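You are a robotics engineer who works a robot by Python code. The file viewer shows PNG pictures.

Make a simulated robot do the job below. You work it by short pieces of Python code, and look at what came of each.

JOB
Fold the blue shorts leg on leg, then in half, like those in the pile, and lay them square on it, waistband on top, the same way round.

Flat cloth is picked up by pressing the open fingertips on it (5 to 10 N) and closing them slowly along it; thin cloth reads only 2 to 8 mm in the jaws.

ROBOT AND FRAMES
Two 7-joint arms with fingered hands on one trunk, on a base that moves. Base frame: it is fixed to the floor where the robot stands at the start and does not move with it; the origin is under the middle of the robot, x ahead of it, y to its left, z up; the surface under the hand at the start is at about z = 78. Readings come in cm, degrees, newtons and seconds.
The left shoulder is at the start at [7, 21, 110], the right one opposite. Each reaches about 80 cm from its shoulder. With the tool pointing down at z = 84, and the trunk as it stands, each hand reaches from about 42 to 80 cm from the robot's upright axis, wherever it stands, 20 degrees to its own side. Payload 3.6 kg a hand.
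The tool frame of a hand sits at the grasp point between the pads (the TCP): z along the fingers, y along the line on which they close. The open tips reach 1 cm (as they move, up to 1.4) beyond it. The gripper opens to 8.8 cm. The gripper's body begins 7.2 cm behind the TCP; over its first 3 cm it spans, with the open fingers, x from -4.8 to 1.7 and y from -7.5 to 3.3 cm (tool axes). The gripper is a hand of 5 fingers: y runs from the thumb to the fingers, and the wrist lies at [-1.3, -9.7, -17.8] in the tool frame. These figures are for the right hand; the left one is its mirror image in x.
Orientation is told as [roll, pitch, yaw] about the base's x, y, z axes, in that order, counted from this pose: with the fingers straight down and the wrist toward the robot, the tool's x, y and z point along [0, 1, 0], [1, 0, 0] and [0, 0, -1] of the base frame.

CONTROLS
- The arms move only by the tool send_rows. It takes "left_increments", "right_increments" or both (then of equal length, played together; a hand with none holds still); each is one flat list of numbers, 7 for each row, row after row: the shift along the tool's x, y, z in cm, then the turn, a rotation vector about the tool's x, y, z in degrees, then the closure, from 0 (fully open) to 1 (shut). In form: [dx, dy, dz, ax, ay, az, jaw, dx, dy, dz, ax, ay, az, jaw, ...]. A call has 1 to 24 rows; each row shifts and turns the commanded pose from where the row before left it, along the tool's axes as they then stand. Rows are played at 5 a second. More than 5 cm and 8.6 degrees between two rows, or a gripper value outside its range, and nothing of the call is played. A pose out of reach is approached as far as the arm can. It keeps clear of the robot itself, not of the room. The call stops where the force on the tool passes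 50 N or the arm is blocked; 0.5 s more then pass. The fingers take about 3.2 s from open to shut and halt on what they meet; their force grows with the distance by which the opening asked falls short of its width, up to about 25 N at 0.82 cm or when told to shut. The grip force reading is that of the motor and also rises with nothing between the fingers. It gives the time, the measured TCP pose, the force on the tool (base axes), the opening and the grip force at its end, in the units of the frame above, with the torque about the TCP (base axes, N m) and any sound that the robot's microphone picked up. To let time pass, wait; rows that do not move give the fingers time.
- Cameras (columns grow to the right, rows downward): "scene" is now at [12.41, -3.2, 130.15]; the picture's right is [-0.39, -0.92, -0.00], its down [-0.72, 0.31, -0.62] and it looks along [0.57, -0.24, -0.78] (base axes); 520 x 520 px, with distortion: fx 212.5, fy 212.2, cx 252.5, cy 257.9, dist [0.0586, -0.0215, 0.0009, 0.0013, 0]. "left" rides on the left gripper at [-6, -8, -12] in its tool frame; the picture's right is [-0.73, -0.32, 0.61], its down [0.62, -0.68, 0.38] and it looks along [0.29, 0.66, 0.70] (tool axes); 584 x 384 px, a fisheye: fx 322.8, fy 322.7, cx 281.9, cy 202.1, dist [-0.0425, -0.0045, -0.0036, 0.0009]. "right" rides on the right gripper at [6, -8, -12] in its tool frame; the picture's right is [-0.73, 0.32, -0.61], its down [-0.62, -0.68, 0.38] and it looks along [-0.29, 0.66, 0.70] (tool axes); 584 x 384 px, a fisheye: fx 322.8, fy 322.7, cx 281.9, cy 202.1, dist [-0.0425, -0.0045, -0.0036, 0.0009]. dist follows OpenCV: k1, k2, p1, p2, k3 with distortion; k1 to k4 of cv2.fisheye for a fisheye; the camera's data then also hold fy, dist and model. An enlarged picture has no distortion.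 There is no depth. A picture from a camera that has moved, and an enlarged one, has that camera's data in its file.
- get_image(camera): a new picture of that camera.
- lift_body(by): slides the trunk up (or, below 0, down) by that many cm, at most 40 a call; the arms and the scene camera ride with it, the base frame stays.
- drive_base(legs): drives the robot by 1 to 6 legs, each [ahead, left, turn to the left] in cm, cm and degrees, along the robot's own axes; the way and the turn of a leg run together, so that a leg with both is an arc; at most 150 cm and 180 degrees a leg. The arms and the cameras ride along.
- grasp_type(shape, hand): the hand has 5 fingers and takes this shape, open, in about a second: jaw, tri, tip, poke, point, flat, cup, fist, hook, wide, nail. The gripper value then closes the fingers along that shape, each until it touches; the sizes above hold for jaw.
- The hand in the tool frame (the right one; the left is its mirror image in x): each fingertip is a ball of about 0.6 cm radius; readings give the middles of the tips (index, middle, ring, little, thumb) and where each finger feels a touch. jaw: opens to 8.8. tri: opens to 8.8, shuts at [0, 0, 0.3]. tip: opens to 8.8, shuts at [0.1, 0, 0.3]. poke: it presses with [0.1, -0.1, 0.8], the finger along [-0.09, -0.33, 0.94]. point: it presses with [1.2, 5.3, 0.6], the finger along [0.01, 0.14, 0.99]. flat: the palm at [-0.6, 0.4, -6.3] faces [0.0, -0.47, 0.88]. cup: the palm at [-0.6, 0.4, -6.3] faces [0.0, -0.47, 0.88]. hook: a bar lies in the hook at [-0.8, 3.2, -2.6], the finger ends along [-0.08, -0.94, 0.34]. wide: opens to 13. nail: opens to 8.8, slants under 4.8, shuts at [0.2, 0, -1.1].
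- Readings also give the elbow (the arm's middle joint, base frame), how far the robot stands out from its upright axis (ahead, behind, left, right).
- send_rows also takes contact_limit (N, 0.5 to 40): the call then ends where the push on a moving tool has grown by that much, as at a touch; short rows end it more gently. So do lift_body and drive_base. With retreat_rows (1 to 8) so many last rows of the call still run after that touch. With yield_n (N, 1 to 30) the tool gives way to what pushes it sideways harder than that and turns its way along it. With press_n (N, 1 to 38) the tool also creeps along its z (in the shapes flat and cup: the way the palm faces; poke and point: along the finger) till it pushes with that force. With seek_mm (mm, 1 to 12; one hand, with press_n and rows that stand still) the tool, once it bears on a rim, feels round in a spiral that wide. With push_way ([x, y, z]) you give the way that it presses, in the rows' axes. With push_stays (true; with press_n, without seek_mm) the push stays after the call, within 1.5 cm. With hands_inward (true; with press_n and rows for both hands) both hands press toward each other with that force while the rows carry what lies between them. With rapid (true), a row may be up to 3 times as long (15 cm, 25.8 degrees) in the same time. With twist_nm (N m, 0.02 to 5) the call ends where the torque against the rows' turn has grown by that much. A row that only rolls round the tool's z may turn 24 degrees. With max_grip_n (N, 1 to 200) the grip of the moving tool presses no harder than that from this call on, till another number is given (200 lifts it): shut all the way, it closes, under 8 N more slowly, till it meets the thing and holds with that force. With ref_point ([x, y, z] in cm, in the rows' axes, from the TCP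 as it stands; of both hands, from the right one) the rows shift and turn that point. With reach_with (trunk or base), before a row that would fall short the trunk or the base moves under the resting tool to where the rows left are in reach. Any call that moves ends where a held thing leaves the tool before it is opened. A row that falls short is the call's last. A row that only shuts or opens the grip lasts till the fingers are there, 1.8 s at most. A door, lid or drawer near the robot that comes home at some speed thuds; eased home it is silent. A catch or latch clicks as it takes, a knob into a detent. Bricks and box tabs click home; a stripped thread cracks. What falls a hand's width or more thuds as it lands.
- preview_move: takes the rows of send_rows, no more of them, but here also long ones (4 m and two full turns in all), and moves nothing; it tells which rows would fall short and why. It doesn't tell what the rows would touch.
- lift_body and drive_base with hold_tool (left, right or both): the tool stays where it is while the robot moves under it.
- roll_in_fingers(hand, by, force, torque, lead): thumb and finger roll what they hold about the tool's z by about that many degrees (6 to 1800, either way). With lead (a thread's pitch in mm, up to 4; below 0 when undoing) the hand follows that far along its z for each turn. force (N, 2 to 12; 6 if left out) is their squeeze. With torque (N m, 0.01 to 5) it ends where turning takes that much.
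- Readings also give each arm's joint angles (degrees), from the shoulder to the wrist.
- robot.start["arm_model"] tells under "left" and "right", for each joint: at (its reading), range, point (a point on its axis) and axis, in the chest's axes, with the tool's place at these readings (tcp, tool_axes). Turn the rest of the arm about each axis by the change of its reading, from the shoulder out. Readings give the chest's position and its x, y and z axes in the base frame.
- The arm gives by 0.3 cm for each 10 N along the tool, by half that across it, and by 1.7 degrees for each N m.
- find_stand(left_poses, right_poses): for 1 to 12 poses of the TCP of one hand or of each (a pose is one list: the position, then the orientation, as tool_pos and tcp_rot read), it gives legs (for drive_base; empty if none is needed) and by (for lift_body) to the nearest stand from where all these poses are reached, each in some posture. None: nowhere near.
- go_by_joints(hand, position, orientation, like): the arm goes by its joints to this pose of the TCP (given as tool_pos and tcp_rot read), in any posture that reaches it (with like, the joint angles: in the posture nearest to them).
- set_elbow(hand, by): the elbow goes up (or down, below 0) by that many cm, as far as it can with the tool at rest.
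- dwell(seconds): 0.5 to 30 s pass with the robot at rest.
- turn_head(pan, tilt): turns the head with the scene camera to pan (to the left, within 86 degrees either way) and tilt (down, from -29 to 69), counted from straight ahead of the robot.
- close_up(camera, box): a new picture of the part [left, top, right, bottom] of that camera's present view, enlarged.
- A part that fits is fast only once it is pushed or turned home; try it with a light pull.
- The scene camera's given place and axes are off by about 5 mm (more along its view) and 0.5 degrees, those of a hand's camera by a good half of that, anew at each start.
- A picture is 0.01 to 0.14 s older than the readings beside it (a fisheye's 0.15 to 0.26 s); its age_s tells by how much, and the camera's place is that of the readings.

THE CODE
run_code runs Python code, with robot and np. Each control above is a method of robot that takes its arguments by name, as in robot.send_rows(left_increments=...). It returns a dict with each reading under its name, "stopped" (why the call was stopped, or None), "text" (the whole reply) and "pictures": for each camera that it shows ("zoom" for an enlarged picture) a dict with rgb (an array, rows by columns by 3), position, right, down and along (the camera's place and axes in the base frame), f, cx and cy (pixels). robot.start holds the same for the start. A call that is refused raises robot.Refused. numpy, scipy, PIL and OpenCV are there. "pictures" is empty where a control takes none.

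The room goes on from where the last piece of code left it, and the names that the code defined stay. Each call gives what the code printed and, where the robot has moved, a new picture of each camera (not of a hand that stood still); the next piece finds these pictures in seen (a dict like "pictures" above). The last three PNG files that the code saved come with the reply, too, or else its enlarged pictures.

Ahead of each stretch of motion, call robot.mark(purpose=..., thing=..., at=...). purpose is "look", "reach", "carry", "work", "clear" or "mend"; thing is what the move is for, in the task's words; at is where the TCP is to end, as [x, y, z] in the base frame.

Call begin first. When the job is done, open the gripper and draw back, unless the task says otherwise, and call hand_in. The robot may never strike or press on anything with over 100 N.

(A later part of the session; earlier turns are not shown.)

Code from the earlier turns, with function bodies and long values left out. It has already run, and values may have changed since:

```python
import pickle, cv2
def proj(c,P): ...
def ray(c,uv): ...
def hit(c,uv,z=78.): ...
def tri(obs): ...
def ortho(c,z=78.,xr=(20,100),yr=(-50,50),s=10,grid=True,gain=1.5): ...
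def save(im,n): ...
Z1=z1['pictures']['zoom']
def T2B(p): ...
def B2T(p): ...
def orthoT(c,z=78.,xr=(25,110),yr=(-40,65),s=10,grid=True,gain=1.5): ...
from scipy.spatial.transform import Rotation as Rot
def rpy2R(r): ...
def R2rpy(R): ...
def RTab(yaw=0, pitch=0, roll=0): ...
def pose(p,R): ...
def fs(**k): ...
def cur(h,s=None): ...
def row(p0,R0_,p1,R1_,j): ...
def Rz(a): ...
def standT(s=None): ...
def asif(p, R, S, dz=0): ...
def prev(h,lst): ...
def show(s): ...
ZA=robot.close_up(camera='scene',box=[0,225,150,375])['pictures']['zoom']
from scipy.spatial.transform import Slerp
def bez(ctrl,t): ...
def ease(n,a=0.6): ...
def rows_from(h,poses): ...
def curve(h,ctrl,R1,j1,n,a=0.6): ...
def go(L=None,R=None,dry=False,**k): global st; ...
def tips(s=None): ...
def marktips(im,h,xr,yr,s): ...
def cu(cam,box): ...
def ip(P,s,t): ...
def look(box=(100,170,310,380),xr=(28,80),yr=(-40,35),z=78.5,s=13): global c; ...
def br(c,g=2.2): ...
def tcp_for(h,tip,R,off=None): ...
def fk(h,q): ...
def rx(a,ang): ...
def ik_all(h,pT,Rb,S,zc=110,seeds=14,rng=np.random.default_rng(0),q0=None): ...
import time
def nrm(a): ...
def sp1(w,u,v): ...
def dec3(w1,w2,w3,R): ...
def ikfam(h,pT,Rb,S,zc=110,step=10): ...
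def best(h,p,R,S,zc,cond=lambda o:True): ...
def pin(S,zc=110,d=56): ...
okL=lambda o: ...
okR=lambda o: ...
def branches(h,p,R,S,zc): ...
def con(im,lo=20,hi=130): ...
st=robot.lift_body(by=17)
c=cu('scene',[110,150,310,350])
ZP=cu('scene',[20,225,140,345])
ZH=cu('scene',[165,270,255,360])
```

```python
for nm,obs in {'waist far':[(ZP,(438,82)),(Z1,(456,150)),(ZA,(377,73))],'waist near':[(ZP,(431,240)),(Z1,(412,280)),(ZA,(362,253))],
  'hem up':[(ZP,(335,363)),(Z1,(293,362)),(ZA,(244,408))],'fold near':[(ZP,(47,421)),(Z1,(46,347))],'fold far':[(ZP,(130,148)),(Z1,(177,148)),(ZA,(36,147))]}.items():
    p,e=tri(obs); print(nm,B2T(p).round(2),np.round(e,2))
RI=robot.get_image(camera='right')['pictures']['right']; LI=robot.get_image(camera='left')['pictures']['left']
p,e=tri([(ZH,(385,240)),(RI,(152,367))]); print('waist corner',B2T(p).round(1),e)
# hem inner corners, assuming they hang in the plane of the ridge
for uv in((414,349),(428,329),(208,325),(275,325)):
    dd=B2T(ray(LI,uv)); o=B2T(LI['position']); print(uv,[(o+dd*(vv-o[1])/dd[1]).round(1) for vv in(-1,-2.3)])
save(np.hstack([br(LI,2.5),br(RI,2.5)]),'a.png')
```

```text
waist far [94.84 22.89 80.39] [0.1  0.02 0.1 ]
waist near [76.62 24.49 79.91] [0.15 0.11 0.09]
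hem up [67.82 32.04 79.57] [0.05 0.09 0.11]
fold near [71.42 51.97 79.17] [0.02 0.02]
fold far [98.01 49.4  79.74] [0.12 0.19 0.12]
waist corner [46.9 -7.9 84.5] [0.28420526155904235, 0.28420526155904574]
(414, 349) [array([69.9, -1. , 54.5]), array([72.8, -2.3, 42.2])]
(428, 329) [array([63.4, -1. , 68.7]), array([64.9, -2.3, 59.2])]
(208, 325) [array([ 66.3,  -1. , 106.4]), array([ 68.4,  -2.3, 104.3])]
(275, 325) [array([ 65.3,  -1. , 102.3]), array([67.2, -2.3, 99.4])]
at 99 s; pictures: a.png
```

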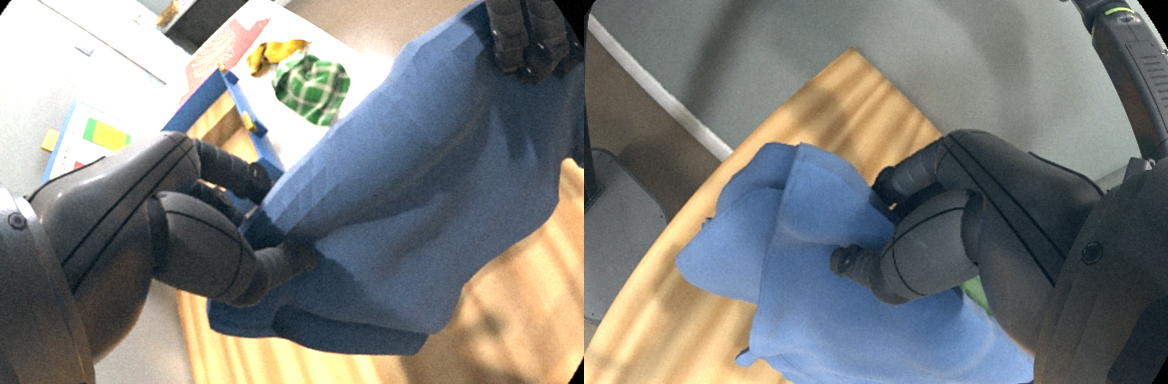

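```python
phi=np.radians(-4.5); ef=np.array([np.cos(phi),np.sin(phi),0]); el=np.array([-np.sin(phi),np.cos(phi),0])
F=np.array([97.9,49.3,0])
def Pf(s,z): return F-5.6*ef-s*el+[0,0,z]
def Pn(s,z): return Pf(s,z)-17.3*ef
print(Pf(4.7,82),Pn(4.7,82),Pf(28,102),Pn(28,102))
t0=time.time(); res=[]
okL=lambda o:o[1][2]<0 and o[1][5]<0 and o[1][4]>0 and o[2][2]>100
okR=lambda o:o[1][0]>0 and o[1][2]<0 and o[1][5]<0 and o[1][4]>0 and o[2][2]>98
for ub,hd in((34.5,0),(34.3,4),(33,9)):
 for vb in(17,20,23):
  for zc in(118,126.7):
    S=(ub,vb,hd); line=[]
    for yaw,rol in((-55,0),(-70,0),(-70,10)):
        f=[o for o in ikfam('left',Pf(4.7,82),RTab(yaw,0,rol),S,zc) if okL(o) and o[0]>8]
        line.append((round(f[0][0]),round(f[0][1][3]),round(min(o[2][1] for o in f)),round(max(o[2][1] for o in f))) if f else None)
    rr=[]
    for yaw in(70,85):
        o=best('right',Pn(4.7,82),RTab(yaw),S,zc,okR); rr.append((round(o[0]),round(o[1][3])))
    print(S,zc,line,rr)
print(B2T(RTab(-70,0,10)@np.array([0,0,1.])))
```

```text
[91.94850518 45.05385947 82.        ] [74.70183531 46.41120182 82.        ] [ 90.12040825  21.82568559 102.        ] [ 72.87373838  23.18302795 102.        ]
(34.5, 17, 0) 118 [(40, 71, 57, 61), (31, 62, 57, 59), (40, 73, 58, 61)] [(4, 61), (3, 54)]
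(34.5, 17, 0) 126.7 [(42, 56, 49, 57), (30, 42, 51, 54), (42, 58, 49, 58)] [(-1, 0), (-1, 0)]
(34.5, 20, 0) 118 [(43, 74, 60, 63), (32, 65, 58, 61), (44, 76, 60, 63)] [(11, 70), (10, 64)]
(34.5, 20, 0) 126.7 [(45, 59, 52, 60), (31, 47, 53, 57), (45, 61, 52, 60)] [(7, 54), (5, 46)]
(34.5, 23, 0) 118 [(46, 77, 62, 65), (34, 68, 61, 64), (47, 78, 63, 65)] [(17, 78), (16, 73)]
(34.5, 23, 0) 126.7 [(49, 62, 52, 62), (35, 51, 54, 60), (48, 64, 52, 62)] [(14, 63), (12, 57)]
(34.3, 17, 4) 118 [(38, 66, 57, 60), (29, 55, 56, 58), (39, 68, 57, 60)] [(9, 66), (9, 60)]
(34.3, 17, 4) 126.7 [(39, 49, 49, 56), (25, 31, 49, 52), (40, 51, 49, 56)] [(4, 48), (2, 40)]
(34.3, 20, 4) 118 [(41, 69, 59, 62), (31, 59, 57, 60), (42, 71, 60, 62)] [(16, 74), (15, 69)]
(34.3, 20, 4) 126.7 [(43, 53, 49, 58), (30, 38, 51, 55), (44, 55, 50, 59)] [(12, 59), (10, 53)]
(34.3, 23, 4) 118 [(44, 71, 62, 64), (32, 62, 60, 62), (45, 73, 62, 64)] [(22, 82), (21, 77)]
(34.3, 23, 4) 126.7 [(46, 56, 51, 60), (32, 43, 53, 58), (46, 58, 52, 61)] [(19, 68), (17, 62)]
(33, 17, 9) 118 [(34, 53, 53, 57), (21, 37, 52, 53), (34, 56, 53, 57)] [(16, 69), (15, 64)]
(33, 17, 9) 126.7 [(25, 27, 47, 50), None, (30, 32, 47, 52)] [(11, 53), (9, 45)]
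(33, 20, 9) 118 [(37, 57, 56, 59), (26, 43, 54, 56), (38, 59, 56, 60)] [(22, 77), (22, 72)]
(33, 20, 9) 126.7 [(32, 34, 48, 54), None, (36, 38, 49, 55)] [(18, 63), (17, 57)]
(33, 23, 9) 118 [(40, 59, 58, 62), (30, 46, 57, 59), (41, 61, 58, 62)] [(28, 84), (28, 80)]
(33, 23, 9) 126.7 [(37, 39, 49, 57), None, (40, 42, 49, 57)] [(24, 71), (23, 65)]
[ 0.16317591  0.05939117 -0.98480775]
at 99 s; pictures: none, as the robot has not moved
```

```python
C=standT()
for a_,l_,t_ in((30,15,0),(30,15,15),(37.5,15,0),(22.5,15,15)):
    q=Rz(C[2])@[a_,l_,0]; S=(C[0]+q[0],C[1]+q[1],C[2]+t_); print(np.round(S,1),fs(**pin(S,zc=126.7)))
path=[(28,102.5),(23,98.5),(19,96.5),(12,89.5),(4.7,82)]
for S in((33.2,17.5,8),(33.2,19,7)):
  print(S)
  for s_,z in path:
    f=[o for o in ikfam('left',Pf(s_,z),RTab(-62,0,8),S,126.7) if okL(o) and o[0]>5]
    o=best('right',Pn(s_,z),RTab(78),S,126.7,okR)
    print('  ',s_,z,'L',round(f[0][0]),f[0][1].round().tolist(),'elbow v',round(f[0][2][1],1),round(min(x[2][1] for x in f),1),round(max(x[2][1] for x in f),1),'R',round(o[0]),o[1].round().tolist())
```

```text
[36.  15.4 -0.5] legs: [[30.0, 15.0, 0.0]] by: 0.0
[36.  15.4 14.5] legs: None by: None
[43.5 15.3 -0.5] legs: None by: None
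[28.5 15.5 14.5] legs: [[22.5, 15.0, 0.0], [0.0, 0.0, 15.0]] by: 0.0
(33.2, 17.5, 8)
   28 102.5 L 40 [93.0, 19.0, -107.0, 82.0, 93.0, -37.0, -9.0] elbow v 50.9 46.4 51.5 R 21 [106.0, 33.0, -121.0, 123.0, 70.0, -30.0, 30.0]
   23 98.5 L 40 [82.0, 26.0, -97.0, 81.0, 87.0, -41.0, -18.0] elbow v 54.1 49.0 54.1 R 30 [88.0, 27.0, -108.0, 114.0, 63.0, -39.0, 29.0]
   19 96.5 L 41 [79.0, 30.0, -95.0, 79.0, 91.0, -40.0, -27.0] elbow v 55.9 50.5 55.9 R 38 [85.0, 19.0, -107.0, 106.0, 62.0, -39.0, 30.0]
   12 89.5 L 45 [75.0, 32.0, -102.0, 68.0, 108.0, -33.0, -50.0] elbow v 56.8 46.8 56.8 R 30 [59.0, 7.0, -89.0, 85.0, 53.0, -49.0, 12.0]
   4.7 82 L 40 [62.0, 27.0, -89.0, 43.0, 120.0, -41.0, -81.0] elbow v 54.3 47.1 54.3 R 10 [54.0, -13.0, -92.0, 50.0, 60.0, -36.0, -3.0]
(33.2, 19, 7)
   28 102.5 L 40 [93.0, 18.0, -107.0, 82.0, 91.0, -37.0, -6.0] elbow v 51.5 46.9 52.1 R 21 [106.0, 35.0, -121.0, 123.0, 72.0, -30.0, 27.0]
   23 98.5 L 40 [82.0, 26.0, -97.0, 82.0, 85.0, -41.0, -15.0] elbow v 54.9 49.9 54.9 R 29 [97.0, 25.0, -117.0, 115.0, 64.0, -31.0, 33.0]
   19 96.5 L 41 [79.0, 30.0, -96.0, 80.0, 88.0, -40.0, -23.0] elbow v 56.8 51.5 56.8 R 37 [85.0, 21.0, -107.0, 107.0, 62.0, -39.0, 28.0]
   12 89.5 L 44 [75.0, 32.0, -103.0, 70.0, 106.0, -32.0, -46.0] elbow v 57.9 47.9 58.0 R 31 [59.0, 8.0, -88.0, 87.0, 53.0, -49.0, 11.0]
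   4.7 82 L 43 [62.0, 29.0, -91.0, 47.0, 119.0, -38.0, -77.0] elbow v 56.1 48.2 56.1 R 12 [54.0, -11.0, -92.0, 54.0, 59.0, -37.0, -2.0]
at 99 s; pictures: scene
```

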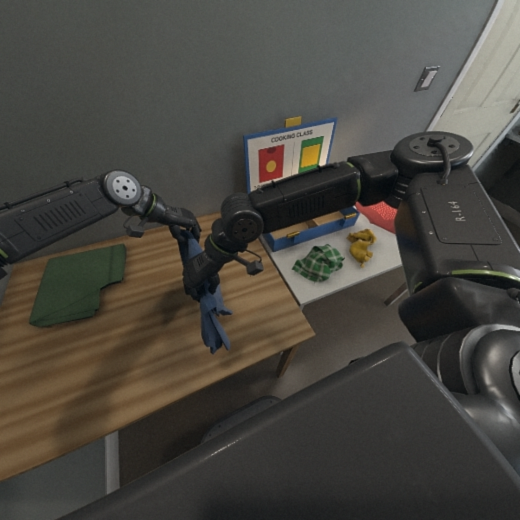

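```python
def drive_to(S,**k):
    global st
    C=standT(); dth=S[2]-C[2]; D=Rz(-C[2]-dth/2)@[S[0]-C[0],S[1]-C[1],0]; D=D/np.sinc(np.radians(dth)/2/np.pi)
    st=robot.drive_base(legs=[[float(D[0]),float(D[1]),float(dth)]],**k); show(st)
drive_to((33.0,17.5,8))
c=cu('scene',[60,140,320,400]); save(br(c,2.2),'c.png')
```

```text
t 100.9 stopped None stand [33.4 17.3  8.4] chest z 126.7
left T [ 88.97  22.65 104.73] rpyT [ -0.    0.3 -81.5] F [-0.9, 0.6, -1.8] open 0.47 grip 25.5 elbowT [ 66.   51.  126.2] q [89.7, 20.2, -96.7, 74.8, 116.1, -54.5, -44.4]
right T [ 71.85  20.1  104.9 ] rpyT [ 0.2  0.3 98.3] F [0.4, 0.5, -1.1] open 0.47 grip 25.1 elbowT [ 70.1 -18.  128.8] q [96.5, 43.1, -104.8, 124.1, 96.4, -42.6, -14.0]
at 101 s; pictures: scene, right, left, c.png
```

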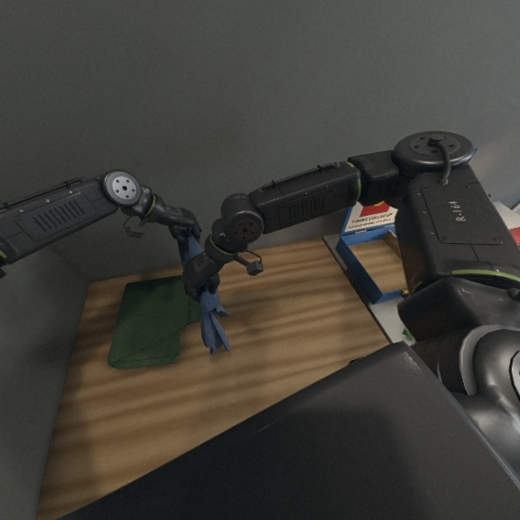

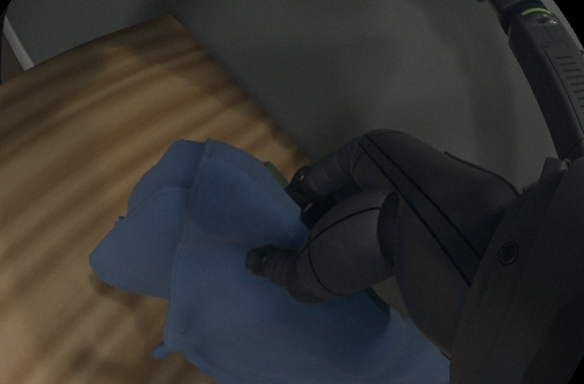

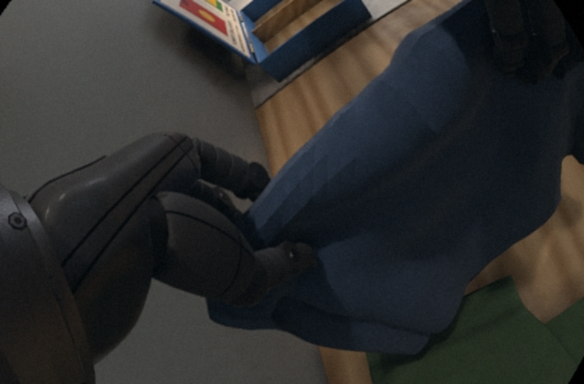

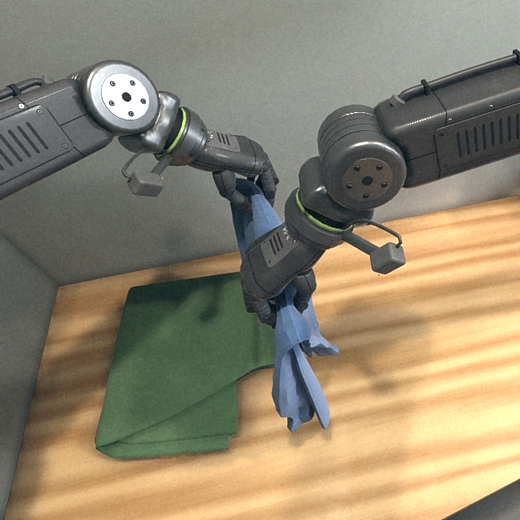

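```python
ZP2=cu('scene',[80,255,210,385])
save(orthoT(ZP2,z=80,xr=(60,105),yr=(15,65),s=18,gain=2.6),'b.png')
print('wall',[B2T(hit(c,uv,78)).round(1) for uv in((59,287),(36,385),(10,505))])
path=[(29,103.3),(27.5,100.2),(25.3,97.8),(20.5,96.8),(18,95.6),(12,89.6),(4.7,82.3)]
def RLs(s): 
    t=np.clip((27-s)/15,0,1); return RTab(-84+20*t,0,8*t)
def RRs(s): return RTab(85-4*np.clip((27-s)/15,0,1))
go(L=[(Pf(s,z),RLs(s),1) for s,z in path],R=[(Pn(s,z),RRs(s),1) for s,z in path],dry=True)
```

```text
wall [array([102.8,  62.8,  78. ]), array([84.1, 62.9, 78. ]), array([67.1, 62.7, 78. ])]
PREVIEW every row is in reach
left fingertips at the last pose, as now bent (base frame): [[100.3, 11.5, 81.9], [102.5, 12.1, 82.3], [103.7, 12.6, 82.9], [104.8, 12.8, 83.9], [100.5, 13.1, 82.2]]
right fingertips at the last pose, as now bent (base frame): [[85.3, 21.0, 82.0], [86.8, 20.1, 82.1], [88.0, 19.2, 82.2], [89.0, 18.5, 83.4], [84.9, 19.4, 82.2]]
at 105 s; pictures: scene, b.png
```

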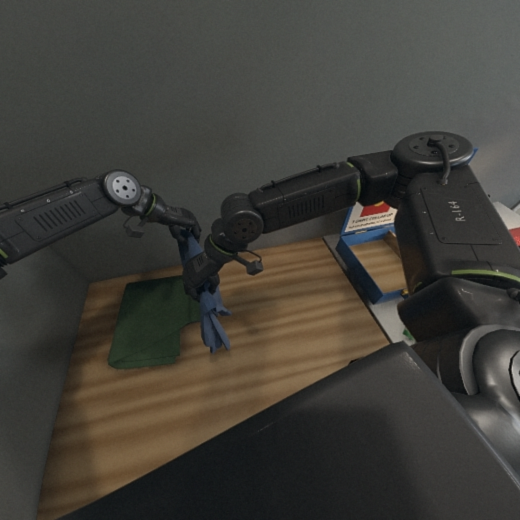

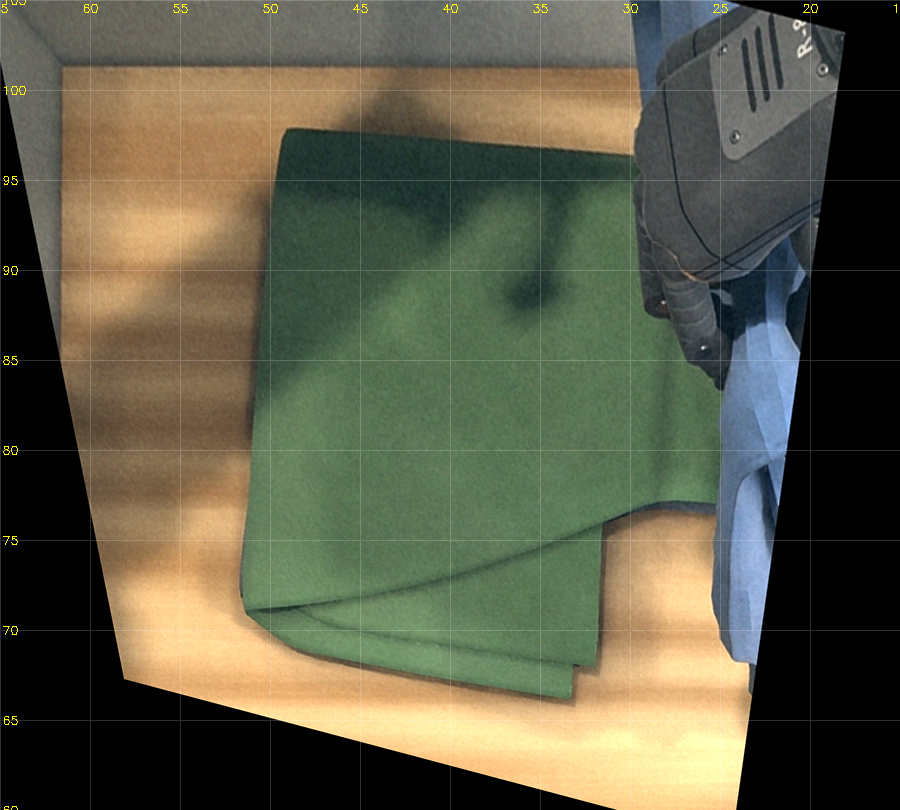

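```python
def poly(h,pts,Rs,n,a=0.5):
    p,R=cur(h); P=np.array([B2T(p)]+list(pts)); s=np.r_[0,np.cumsum(np.linalg.norm(np.diff(P,axis=0),axis=1))]; return P,Slerp,s,R
def both(seg,n,a=0.5,j=1):
    pl,Rl=cur('left'); pr,Rr=cur('right')
    PL=np.array([B2T(pl)]+[Pf(s,z) for s,z in seg]); PR=np.array([B2T(pr)]+[Pn(s,z) for s,z in seg])
    ds=np.maximum(np.linalg.norm(np.diff(PL,axis=0),axis=1),np.linalg.norm(np.diff(PR,axis=0),axis=1))
    s=np.r_[0,np.cumsum(ds)]; s/=s[-1]
    sl=Slerp(s,Rot.from_matrix([Rl]+[RLs(q) for q,_ in seg])); sr=Slerp(s,Rot.from_matrix([Rr]+[RRs(q) for q,_ in seg]))
    ts=np.minimum(ease(n,a),1)
    return [(ip(PL,s,t),sl(t).as_matrix(),j) for t in ts],[(ip(PR,s,t),sr(t).as_matrix(),j) for t in ts]
L,R=both([(28.7,103.0),(27.4,100.2),(25.3,97.8),(20.5,96.8)],18)
go(L=L,R=R)
def look2(box=(60,170,280,390)):
    global c
    c=cu('scene',list(box)); save(br(c,2.4),'c.png')
    save(orthoT(c,z=80.5,xr=(58,105),yr=(10,65),s=16,gain=2.4),'b.png')
    save(np.hstack([br(robot.get_image(camera='left')['pictures']['left'],2.6),br(robot.get_image(camera='right')['pictures']['right'],2.6)]),'a.png')
look2()
```

```text
t 108.8 stopped None stand [33.5 17.5  7.8] chest z 126.76
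left T [90.53 29.09 96.89] rpyT [  3.7   0.2 -75.5] F [-0.4, 0.0, -1.5] open 0.44 grip 25.1 elbowT [ 64.2  53.9 122.2] q [81.8, 26.4, -98.8, 72.6, 112.1, -46.1, -50.6]
right T [73.29 30.41 96.85] rpyT [ 0.   0.  83.3] F [0.5, -0.6, -0.9] open 0.47 grip 24.9 elbowT [ 73.8  -7.3 123.8] q [85.9, 21.7, -107.9, 109.0, 65.6, -37.8, 22.5]
at 110 s; pictures: scene, right, left, c.png, b.png, a.png
```

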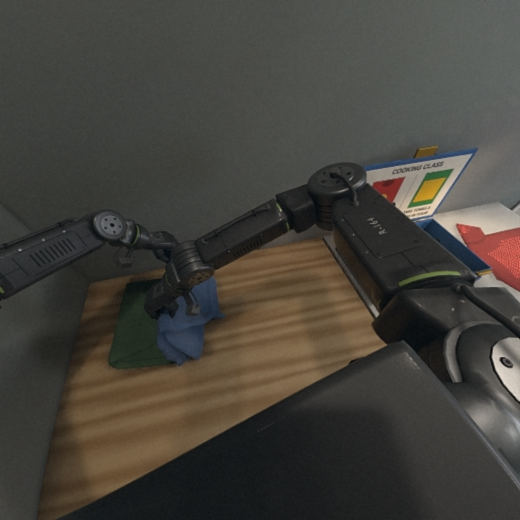

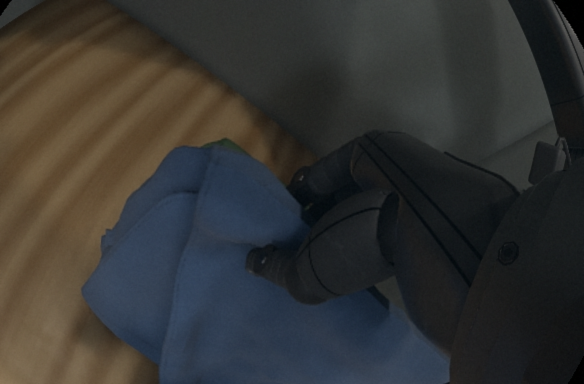

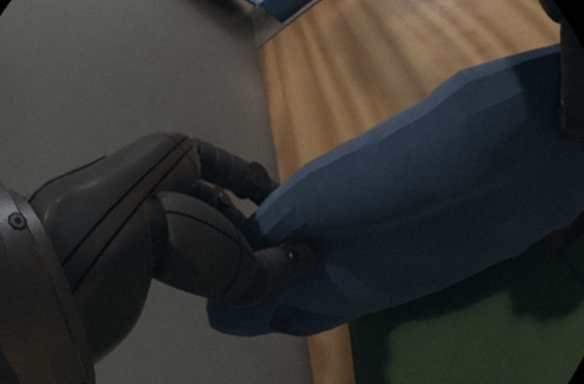

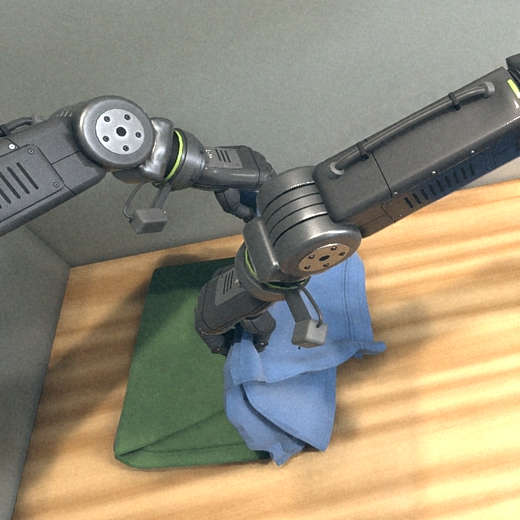

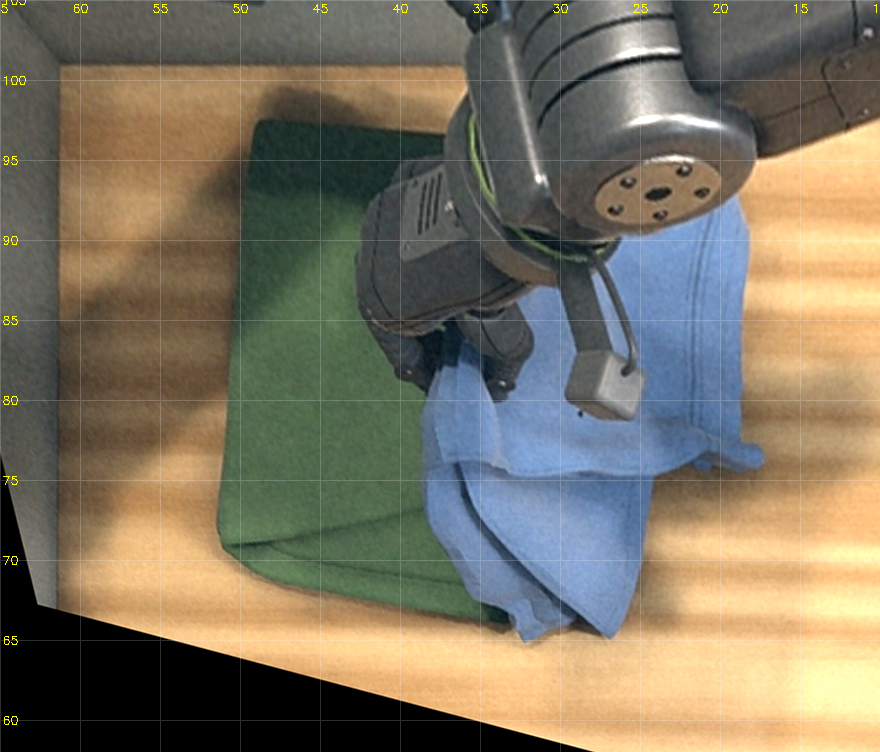

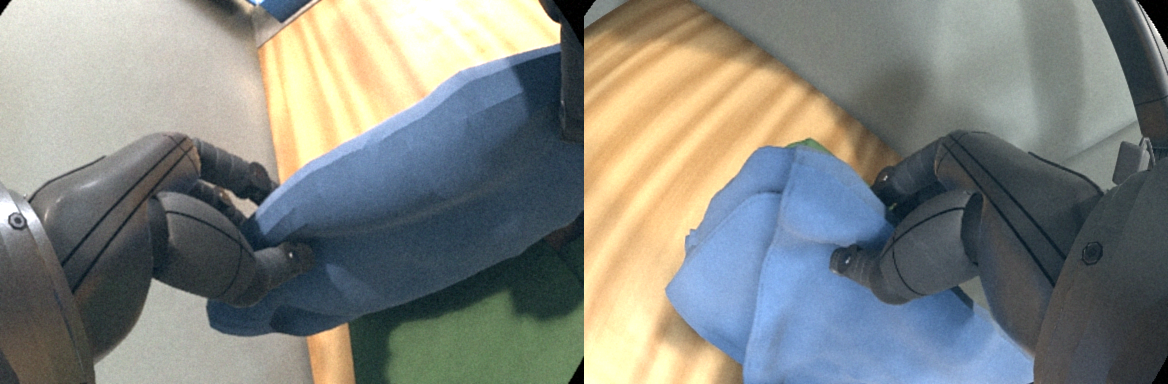

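```python
a=cu('scene',[145,305,215,375]); b=cu('right',[70,130,250,310])
save(np.hstack([cv2.resize(br(a,2.8),(584,584)),br(b,2.8)]),'a.png')
a2=cu('left',[330,170,584,384]); save(br(a2,4.0),'b.png')
```

```text
at 110 s; pictures: a.png, b.png
```

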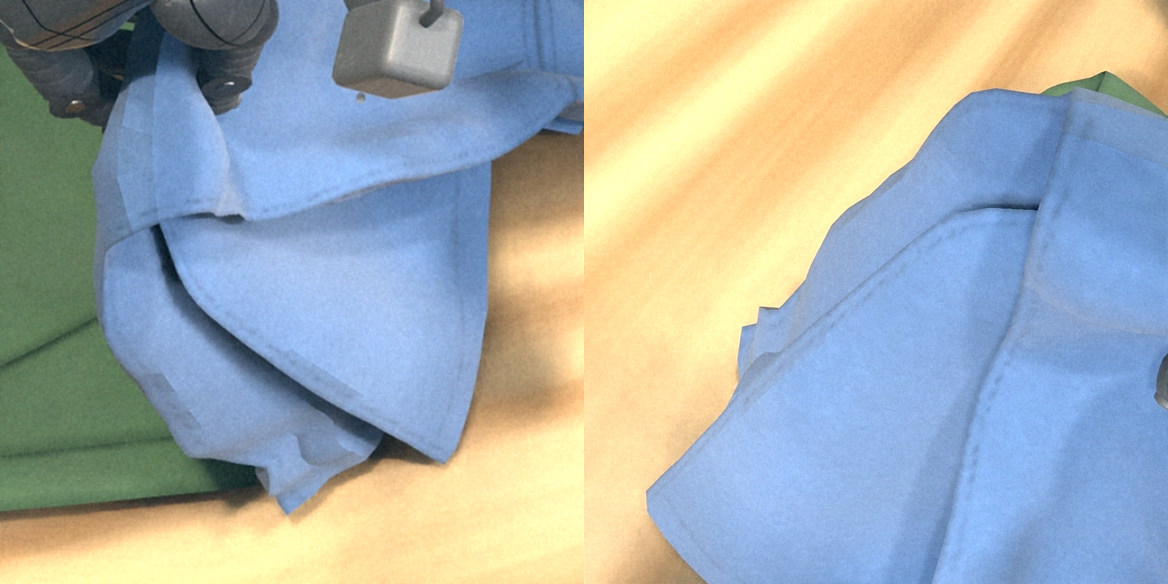

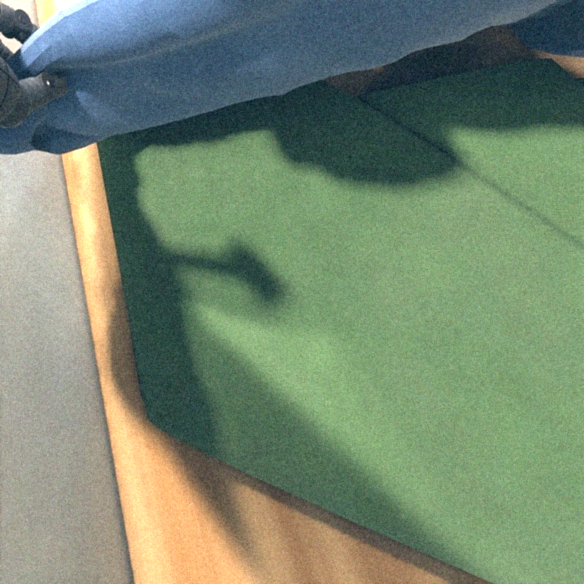

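```python
st=robot.set_elbow(hand='left',by=10); show(st)
L,R=both([(19.4,95.6),(16,93.5),(13.5,91.1)],10)
go(L=L,R=R)
look2()
```

```text
t 111.0 stopped None stand [33.5 17.5  7.8] chest z 126.69
left T [90.55 29.1  96.85] rpyT [  3.6   0.2 -75.5] F [-1.0, 0.7, -1.4] open 0.44 grip 25.4 elbowT [ 66.   50.  130.6] q [101.5, 16.9, -135.9, 72.6, 161.3, -31.0, -76.0]
right T [73.29 30.41 96.86] rpyT [ 0.   0.  83.3] F [0.2, -0.4, -1.0] open 0.47 grip 24.6 elbowT [ 73.8  -7.3 123.7] q [85.9, 21.7, -107.7, 109.1, 65.6, -37.9, 22.5]
t 114.4 stopped None stand [33.5 17.5  7.8] chest z 126.82
left T [91.23 36.24 91.13] rpyT [  7.1   0.1 -65.9] F [-2.3, 0.6, -1.0] open 0.44 grip 24.9 elbowT [ 63.8  55.  125.1] q [90.0, 27.8, -126.6, 71.7, 139.8, -25.0, -65.9]
right T [74.07 37.67 91.14] rpyT [ 0.   0.  81.7] F [1.3, -0.8, -0.2] open 0.47 grip 24.9 elbowT [ 73.2   0.4 119.3] q [77.6, 7.2, -108.2, 90.1, 62.5, -35.3, 22.5]
at 115 s; pictures: scene, right, left, c.png, b.png, a.png
```

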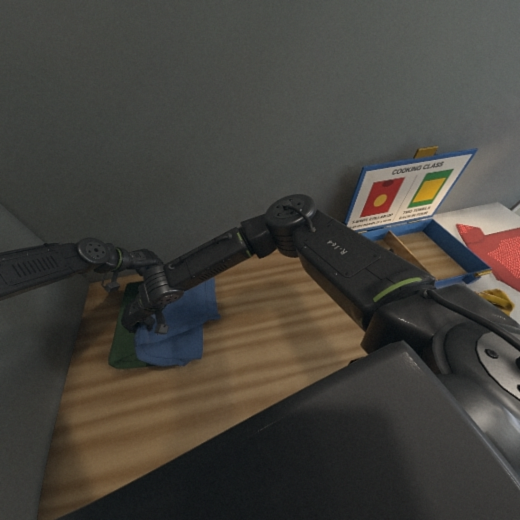

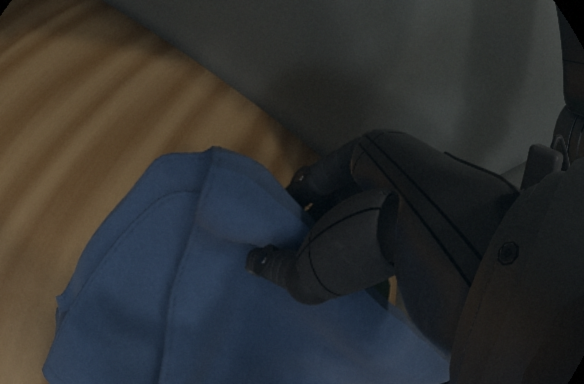

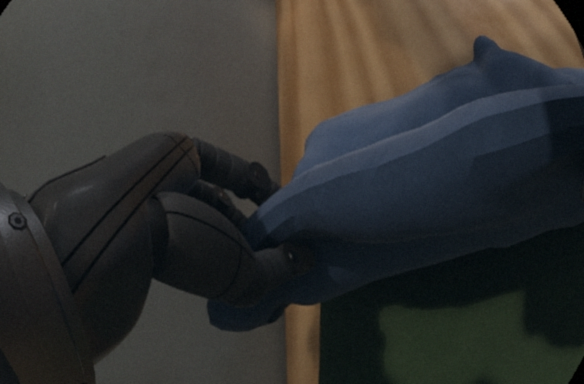

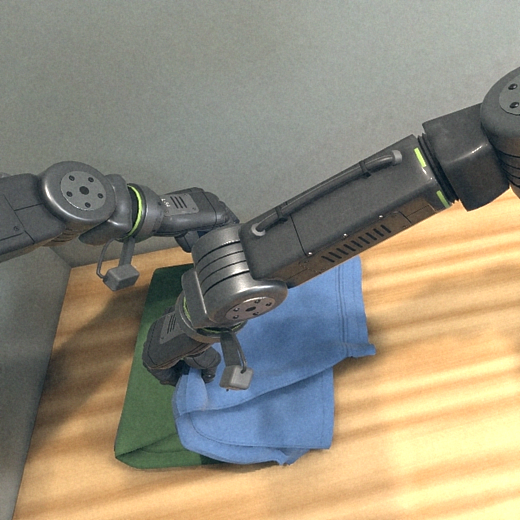

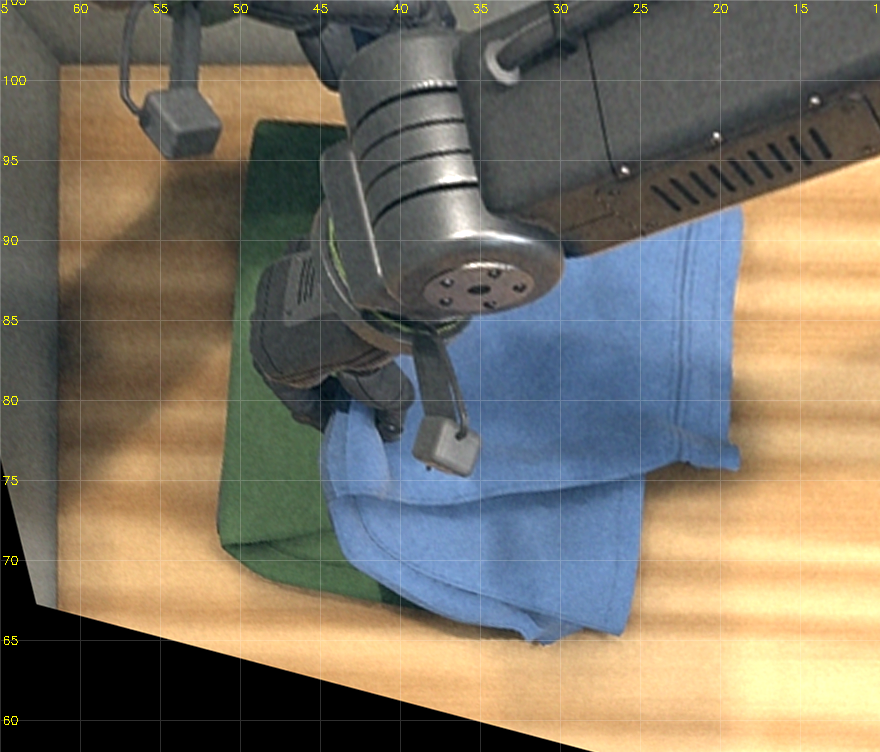

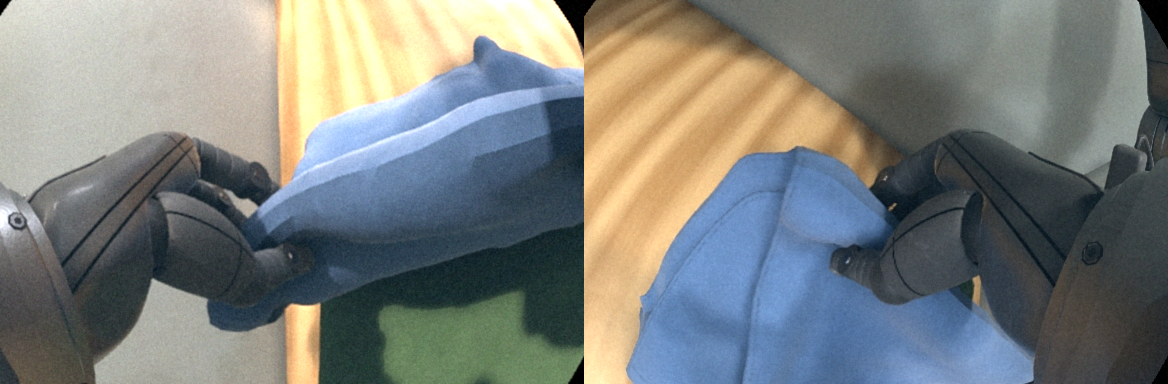

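```python
def Pf(s,z): return F-5.8*ef-s*el+[0,0,z]
def Pn(s,z): return Pf(s,z)-17.0*ef
L,R=both([(9,86.6),(5.0,83.0)],12)
go(L=L,R=R,contact_limit=6)
look2()
```

```text
t 119.8 stopped None stand [33.5 17.5  7.8] chest z 126.7
left T [91.74 44.67 83.13] rpyT [  7.9  -0.1 -64.3] F [-1.4, -0.7, 1.8] open 0.44 grip 24.9 elbowT [ 61.5  55.5 116.7] q [70.9, 30.2, -109.6, 50.1, 140.2, -34.9, -86.1]
right T [74.81 46.16 83.06] rpyT [ 0.  -0.2 80.8] F [0.2, -2.4, 1.7] open 0.42 grip 25.1 elbowT [ 66.7   9.7 110.9] q [58.1, -11.7, -96.6, 53.9, 64.7, -35.4, -1.9]
at 120 s; pictures: scene, right, left, c.png, b.png, a.png
```

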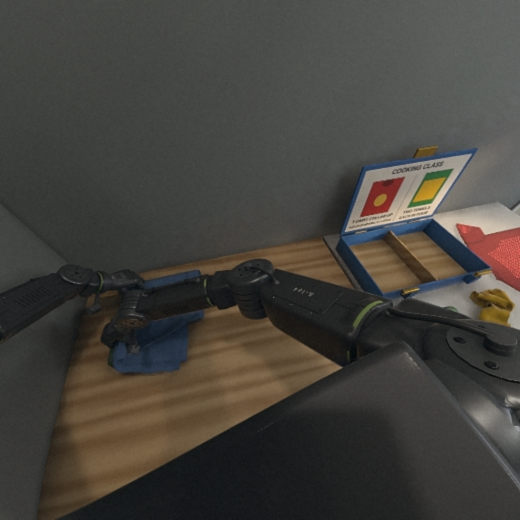

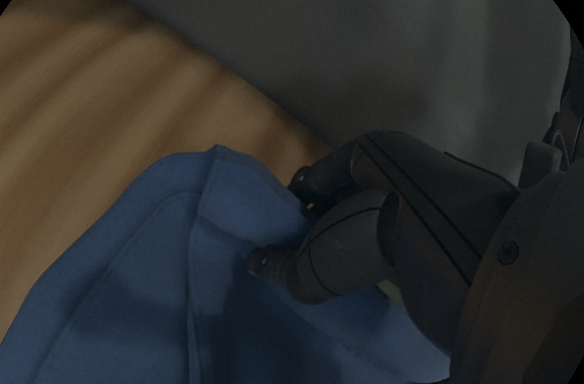

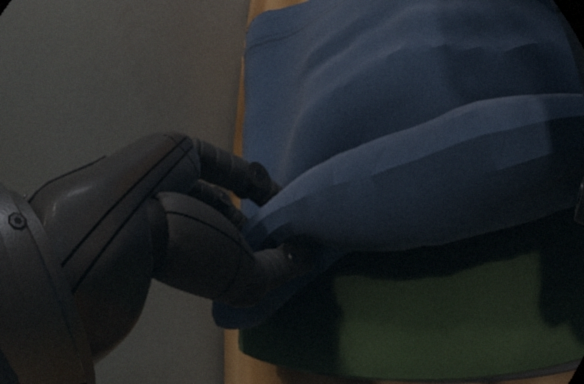

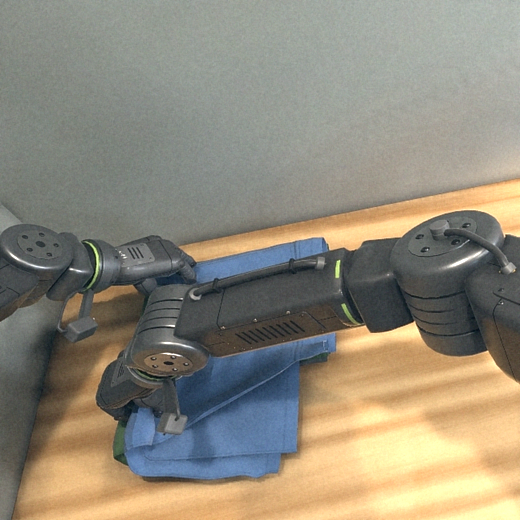

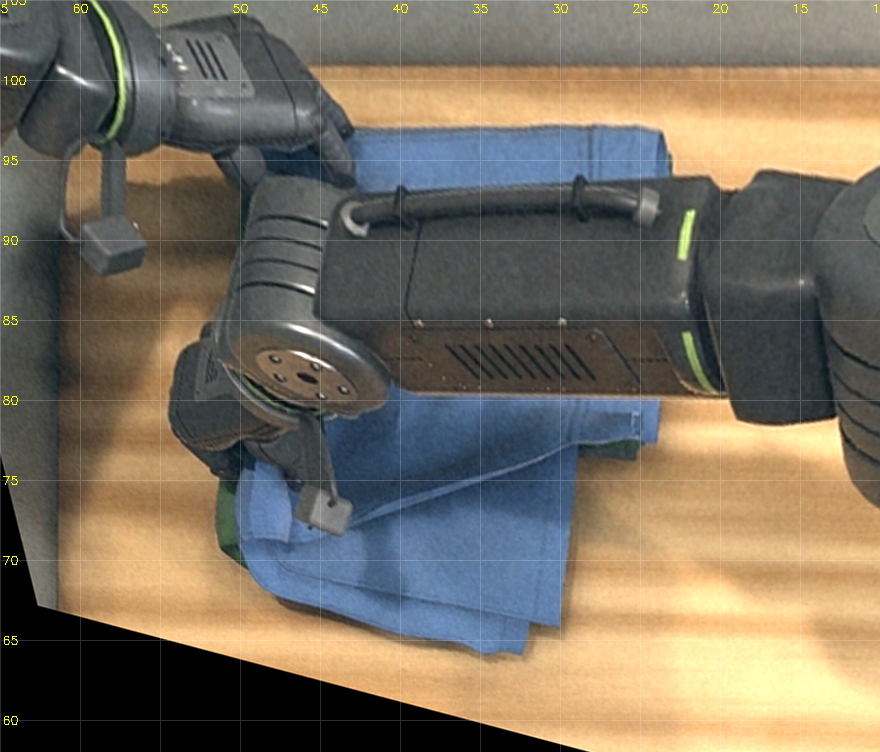

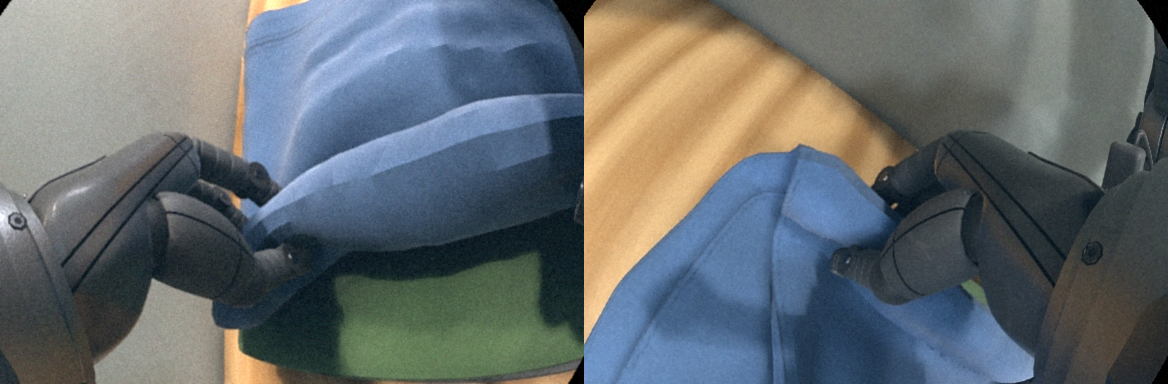

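```python
tips()
def offL(c_): return np.array([0.9,0.7+4.3*(1-c_),0.3])
def offR(c_): return np.array([0.0,-0.65-4.4*(1-c_),0.2])
pl,Rl=cur('left'); pr,Rr=cur('right')
aL=B2T(pl+Rl@offL(1)); aR=B2T(pr+Rr@offR(1)); print(aL,aR)
def RLp(p): return RTab(-64,p,8)
def RRp(p): return RTab(81,p,0)
L=[];R=[]; n=12
for i in range(1,n+1):
    t=i/n; c_=1-0.62*t; up=1.3*np.clip((t-0.25)/0.75,0,1); back=-0.3*min(1,2*t)*el
    L.append((tcp_for('left',aL+back+[0,0,up],RLp(-14*t),offL(c_)),RLp(-14*t),c_))
    R.append((tcp_for('right',aR+back+[0,0,up],RRp(14*t),offR(c_)),RRp(14*t),c_))
robot.mark(purpose='clear',thing='fold of the blue shorts on the pile',at=[float(a) for a in T2B(L[-1][0])])
go(L=L,R=R); tips(); look2()
```

```text
left tips tool [[-1.29, 1.13, 0.43], [1.0, 0.88, 0.38], [2.36, 0.61, -0.09], [3.58, 0.49, -1.03], [-0.79, -0.43, 0.07]] 
   T [[91.13, 43.12, 82.53], [93.06, 44.33, 82.89], [94.1, 45.13, 83.54], [95.02, 45.7, 84.64], [90.86, 44.72, 82.95]] {}
right tips tool [[0.87, 1.11, 0.38], [-0.93, 0.84, 0.4], [-2.44, 0.74, 0.23], [-3.6, 0.5, -1.03], [0.41, -0.61, 0.13]] 
   T [[74.13, 47.4, 82.68], [75.87, 46.84, 82.66], [77.34, 46.5, 82.83], [78.45, 46.08, 84.09], [74.31, 45.63, 82.93]] {}
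[92.88367085 44.44100214 82.95776925] [74.7108461  45.52208357 82.8577323 ]
t 123.8 stopped None stand [33.5 17.5  7.8] chest z 126.71
left T [90.66 46.77 85.17] rpyT [  8.3  14.  -63.6] F [-0.2, -1.6, -1.3] open 5.46 grip 0.0 elbowT [ 63.2  55.2 121.6] q [82.9, 28.4, -126.1, 57.9, 128.6, -34.0, -65.0]
right T [75.2  48.39 85.02] rpyT [ -0.3 -14.   80.9] F [0.0, -0.2, 0.2] open 5.38 grip 0.1 elbowT [ 66.4   7.6 109. ] q [53.9, -7.8, -91.4, 58.8, 58.9, -24.3, -3.2]
left tips tool [[-0.49, 3.34, 0.25], [0.96, 3.27, 0.35], [2.36, 3.25, -0.07], [3.56, 3.53, -0.91], [0.1, -3.44, 0.39]] 
   T [[91.67, 43.74, 84.05], [92.95, 44.42, 84.18], [94.19, 44.89, 84.78], [95.38, 44.91, 85.69], [89.28, 49.91, 85.64]] {}
right tips tool [[0.46, 3.29, 0.28], [-0.99, 3.25, 0.35], [-2.37, 3.29, 0.0], [-3.58, 3.44, -0.97], [0.05, -3.41, 0.17]] 
   T [[75.26, 51.68, 85.54], [76.69, 51.42, 85.47], [78.04, 51.16, 85.83], [79.22, 50.88, 86.81], [74.63, 45.17, 84.03]] {}
at 124 s; pictures: scene, right, left, c.png, b.png, a.png
```

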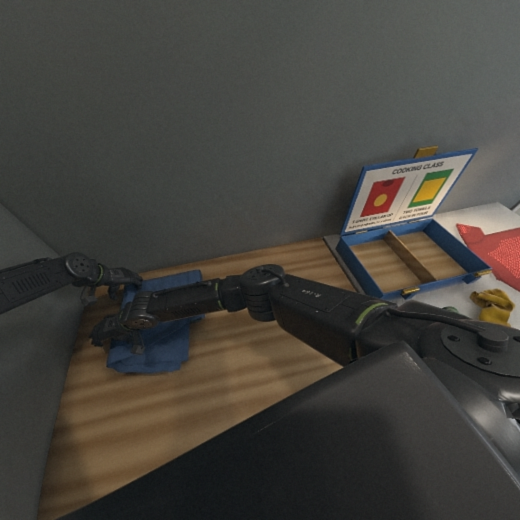

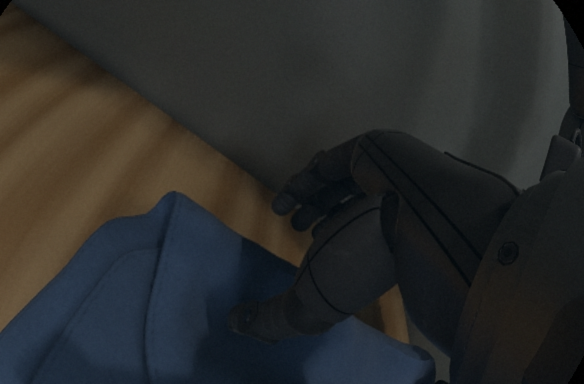

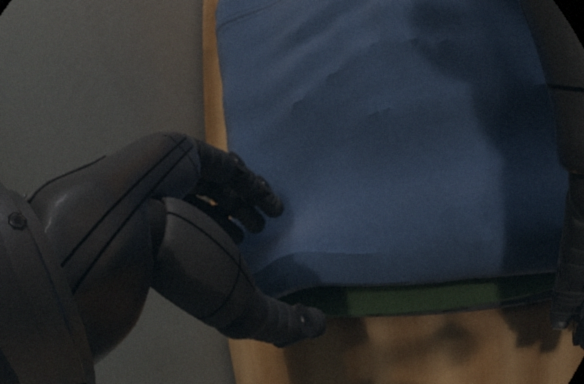

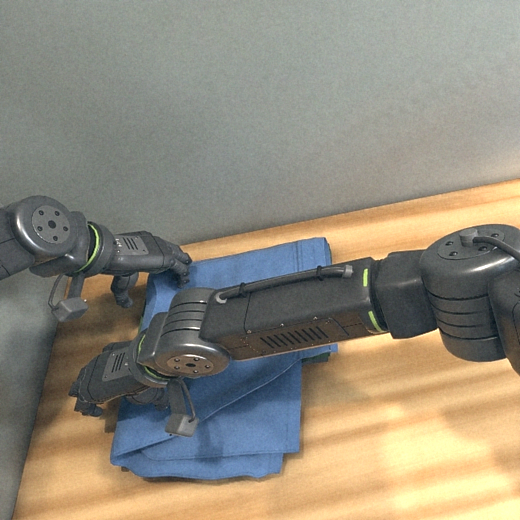

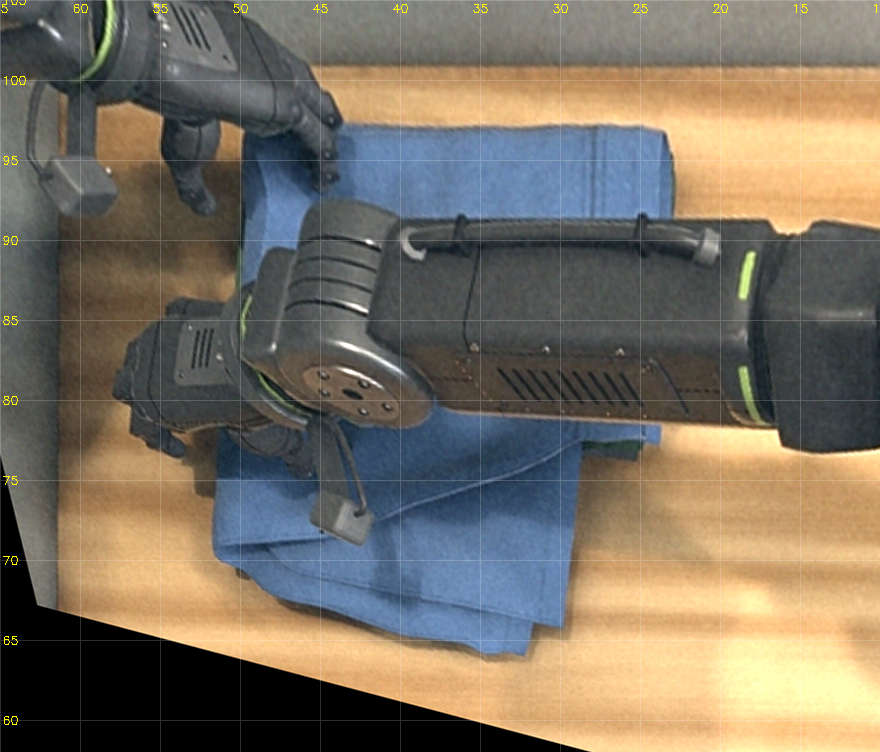

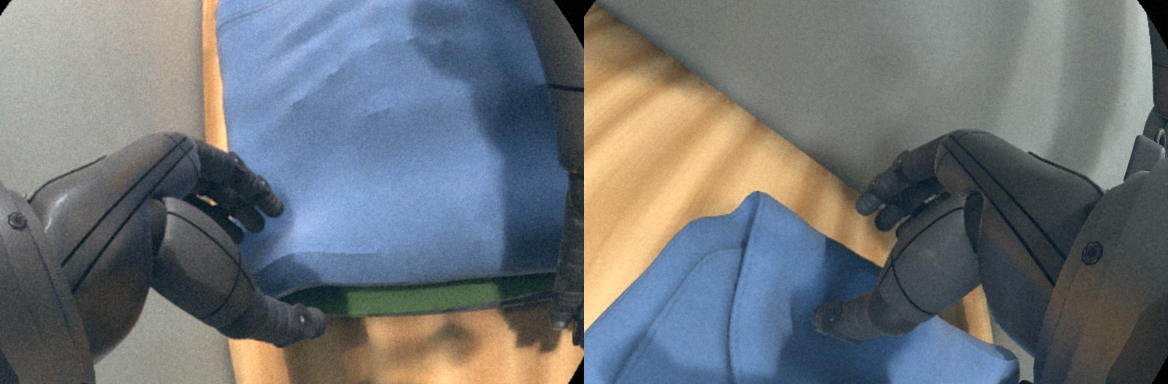

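```python
robot.mark(purpose='clear',thing='blue shorts on the pile',at=[float(a) for a in T2B([86,14,104])])
go(L=curve('left',[[91.5,45,93],[91,28,101],[86,14,104]],RTab(-50,0,0),0,18),R=curve('right',[[75,46,94],[70,22,102],[70,-8,104]],RTab(50,0,0),0,18))
c=cu('scene',[85,250,225,390]); save(br(c,2.4),'c.png')
save(orthoT(c,z=81.3,xr=(58,105),yr=(10,65),s=16,gain=2.4),'b.png')
```

```text
PREVIEW right hand would fall short: row 14, 15, 16, 17, 18 (row 14: joint 4 at its end (1 is at the shoulder); short by 4.8 cm and 2.0 degrees; another posture of the arm reaches the last pose; with reach_with the robot looks for a place from which the rows are in reach)
left fingertips at the last pose, as now bent (base frame): [[86.7, -17.8, 103.7], [88.0, -17.3, 103.7], [89.3, -16.8, 104.0], [90.6, -16.5, 105.0], [84.8, -11.3, 103.7]]
right fingertips at the last pose, as now bent (base frame): [[66.4, -28.1, 103.8], [67.2, -29.3, 103.7], [67.8, -30.5, 104.0], [68.5, -31.4, 105.0], [60.9, -32.0, 103.9]]
at 124 s; pictures: scene, c.png, b.png
```

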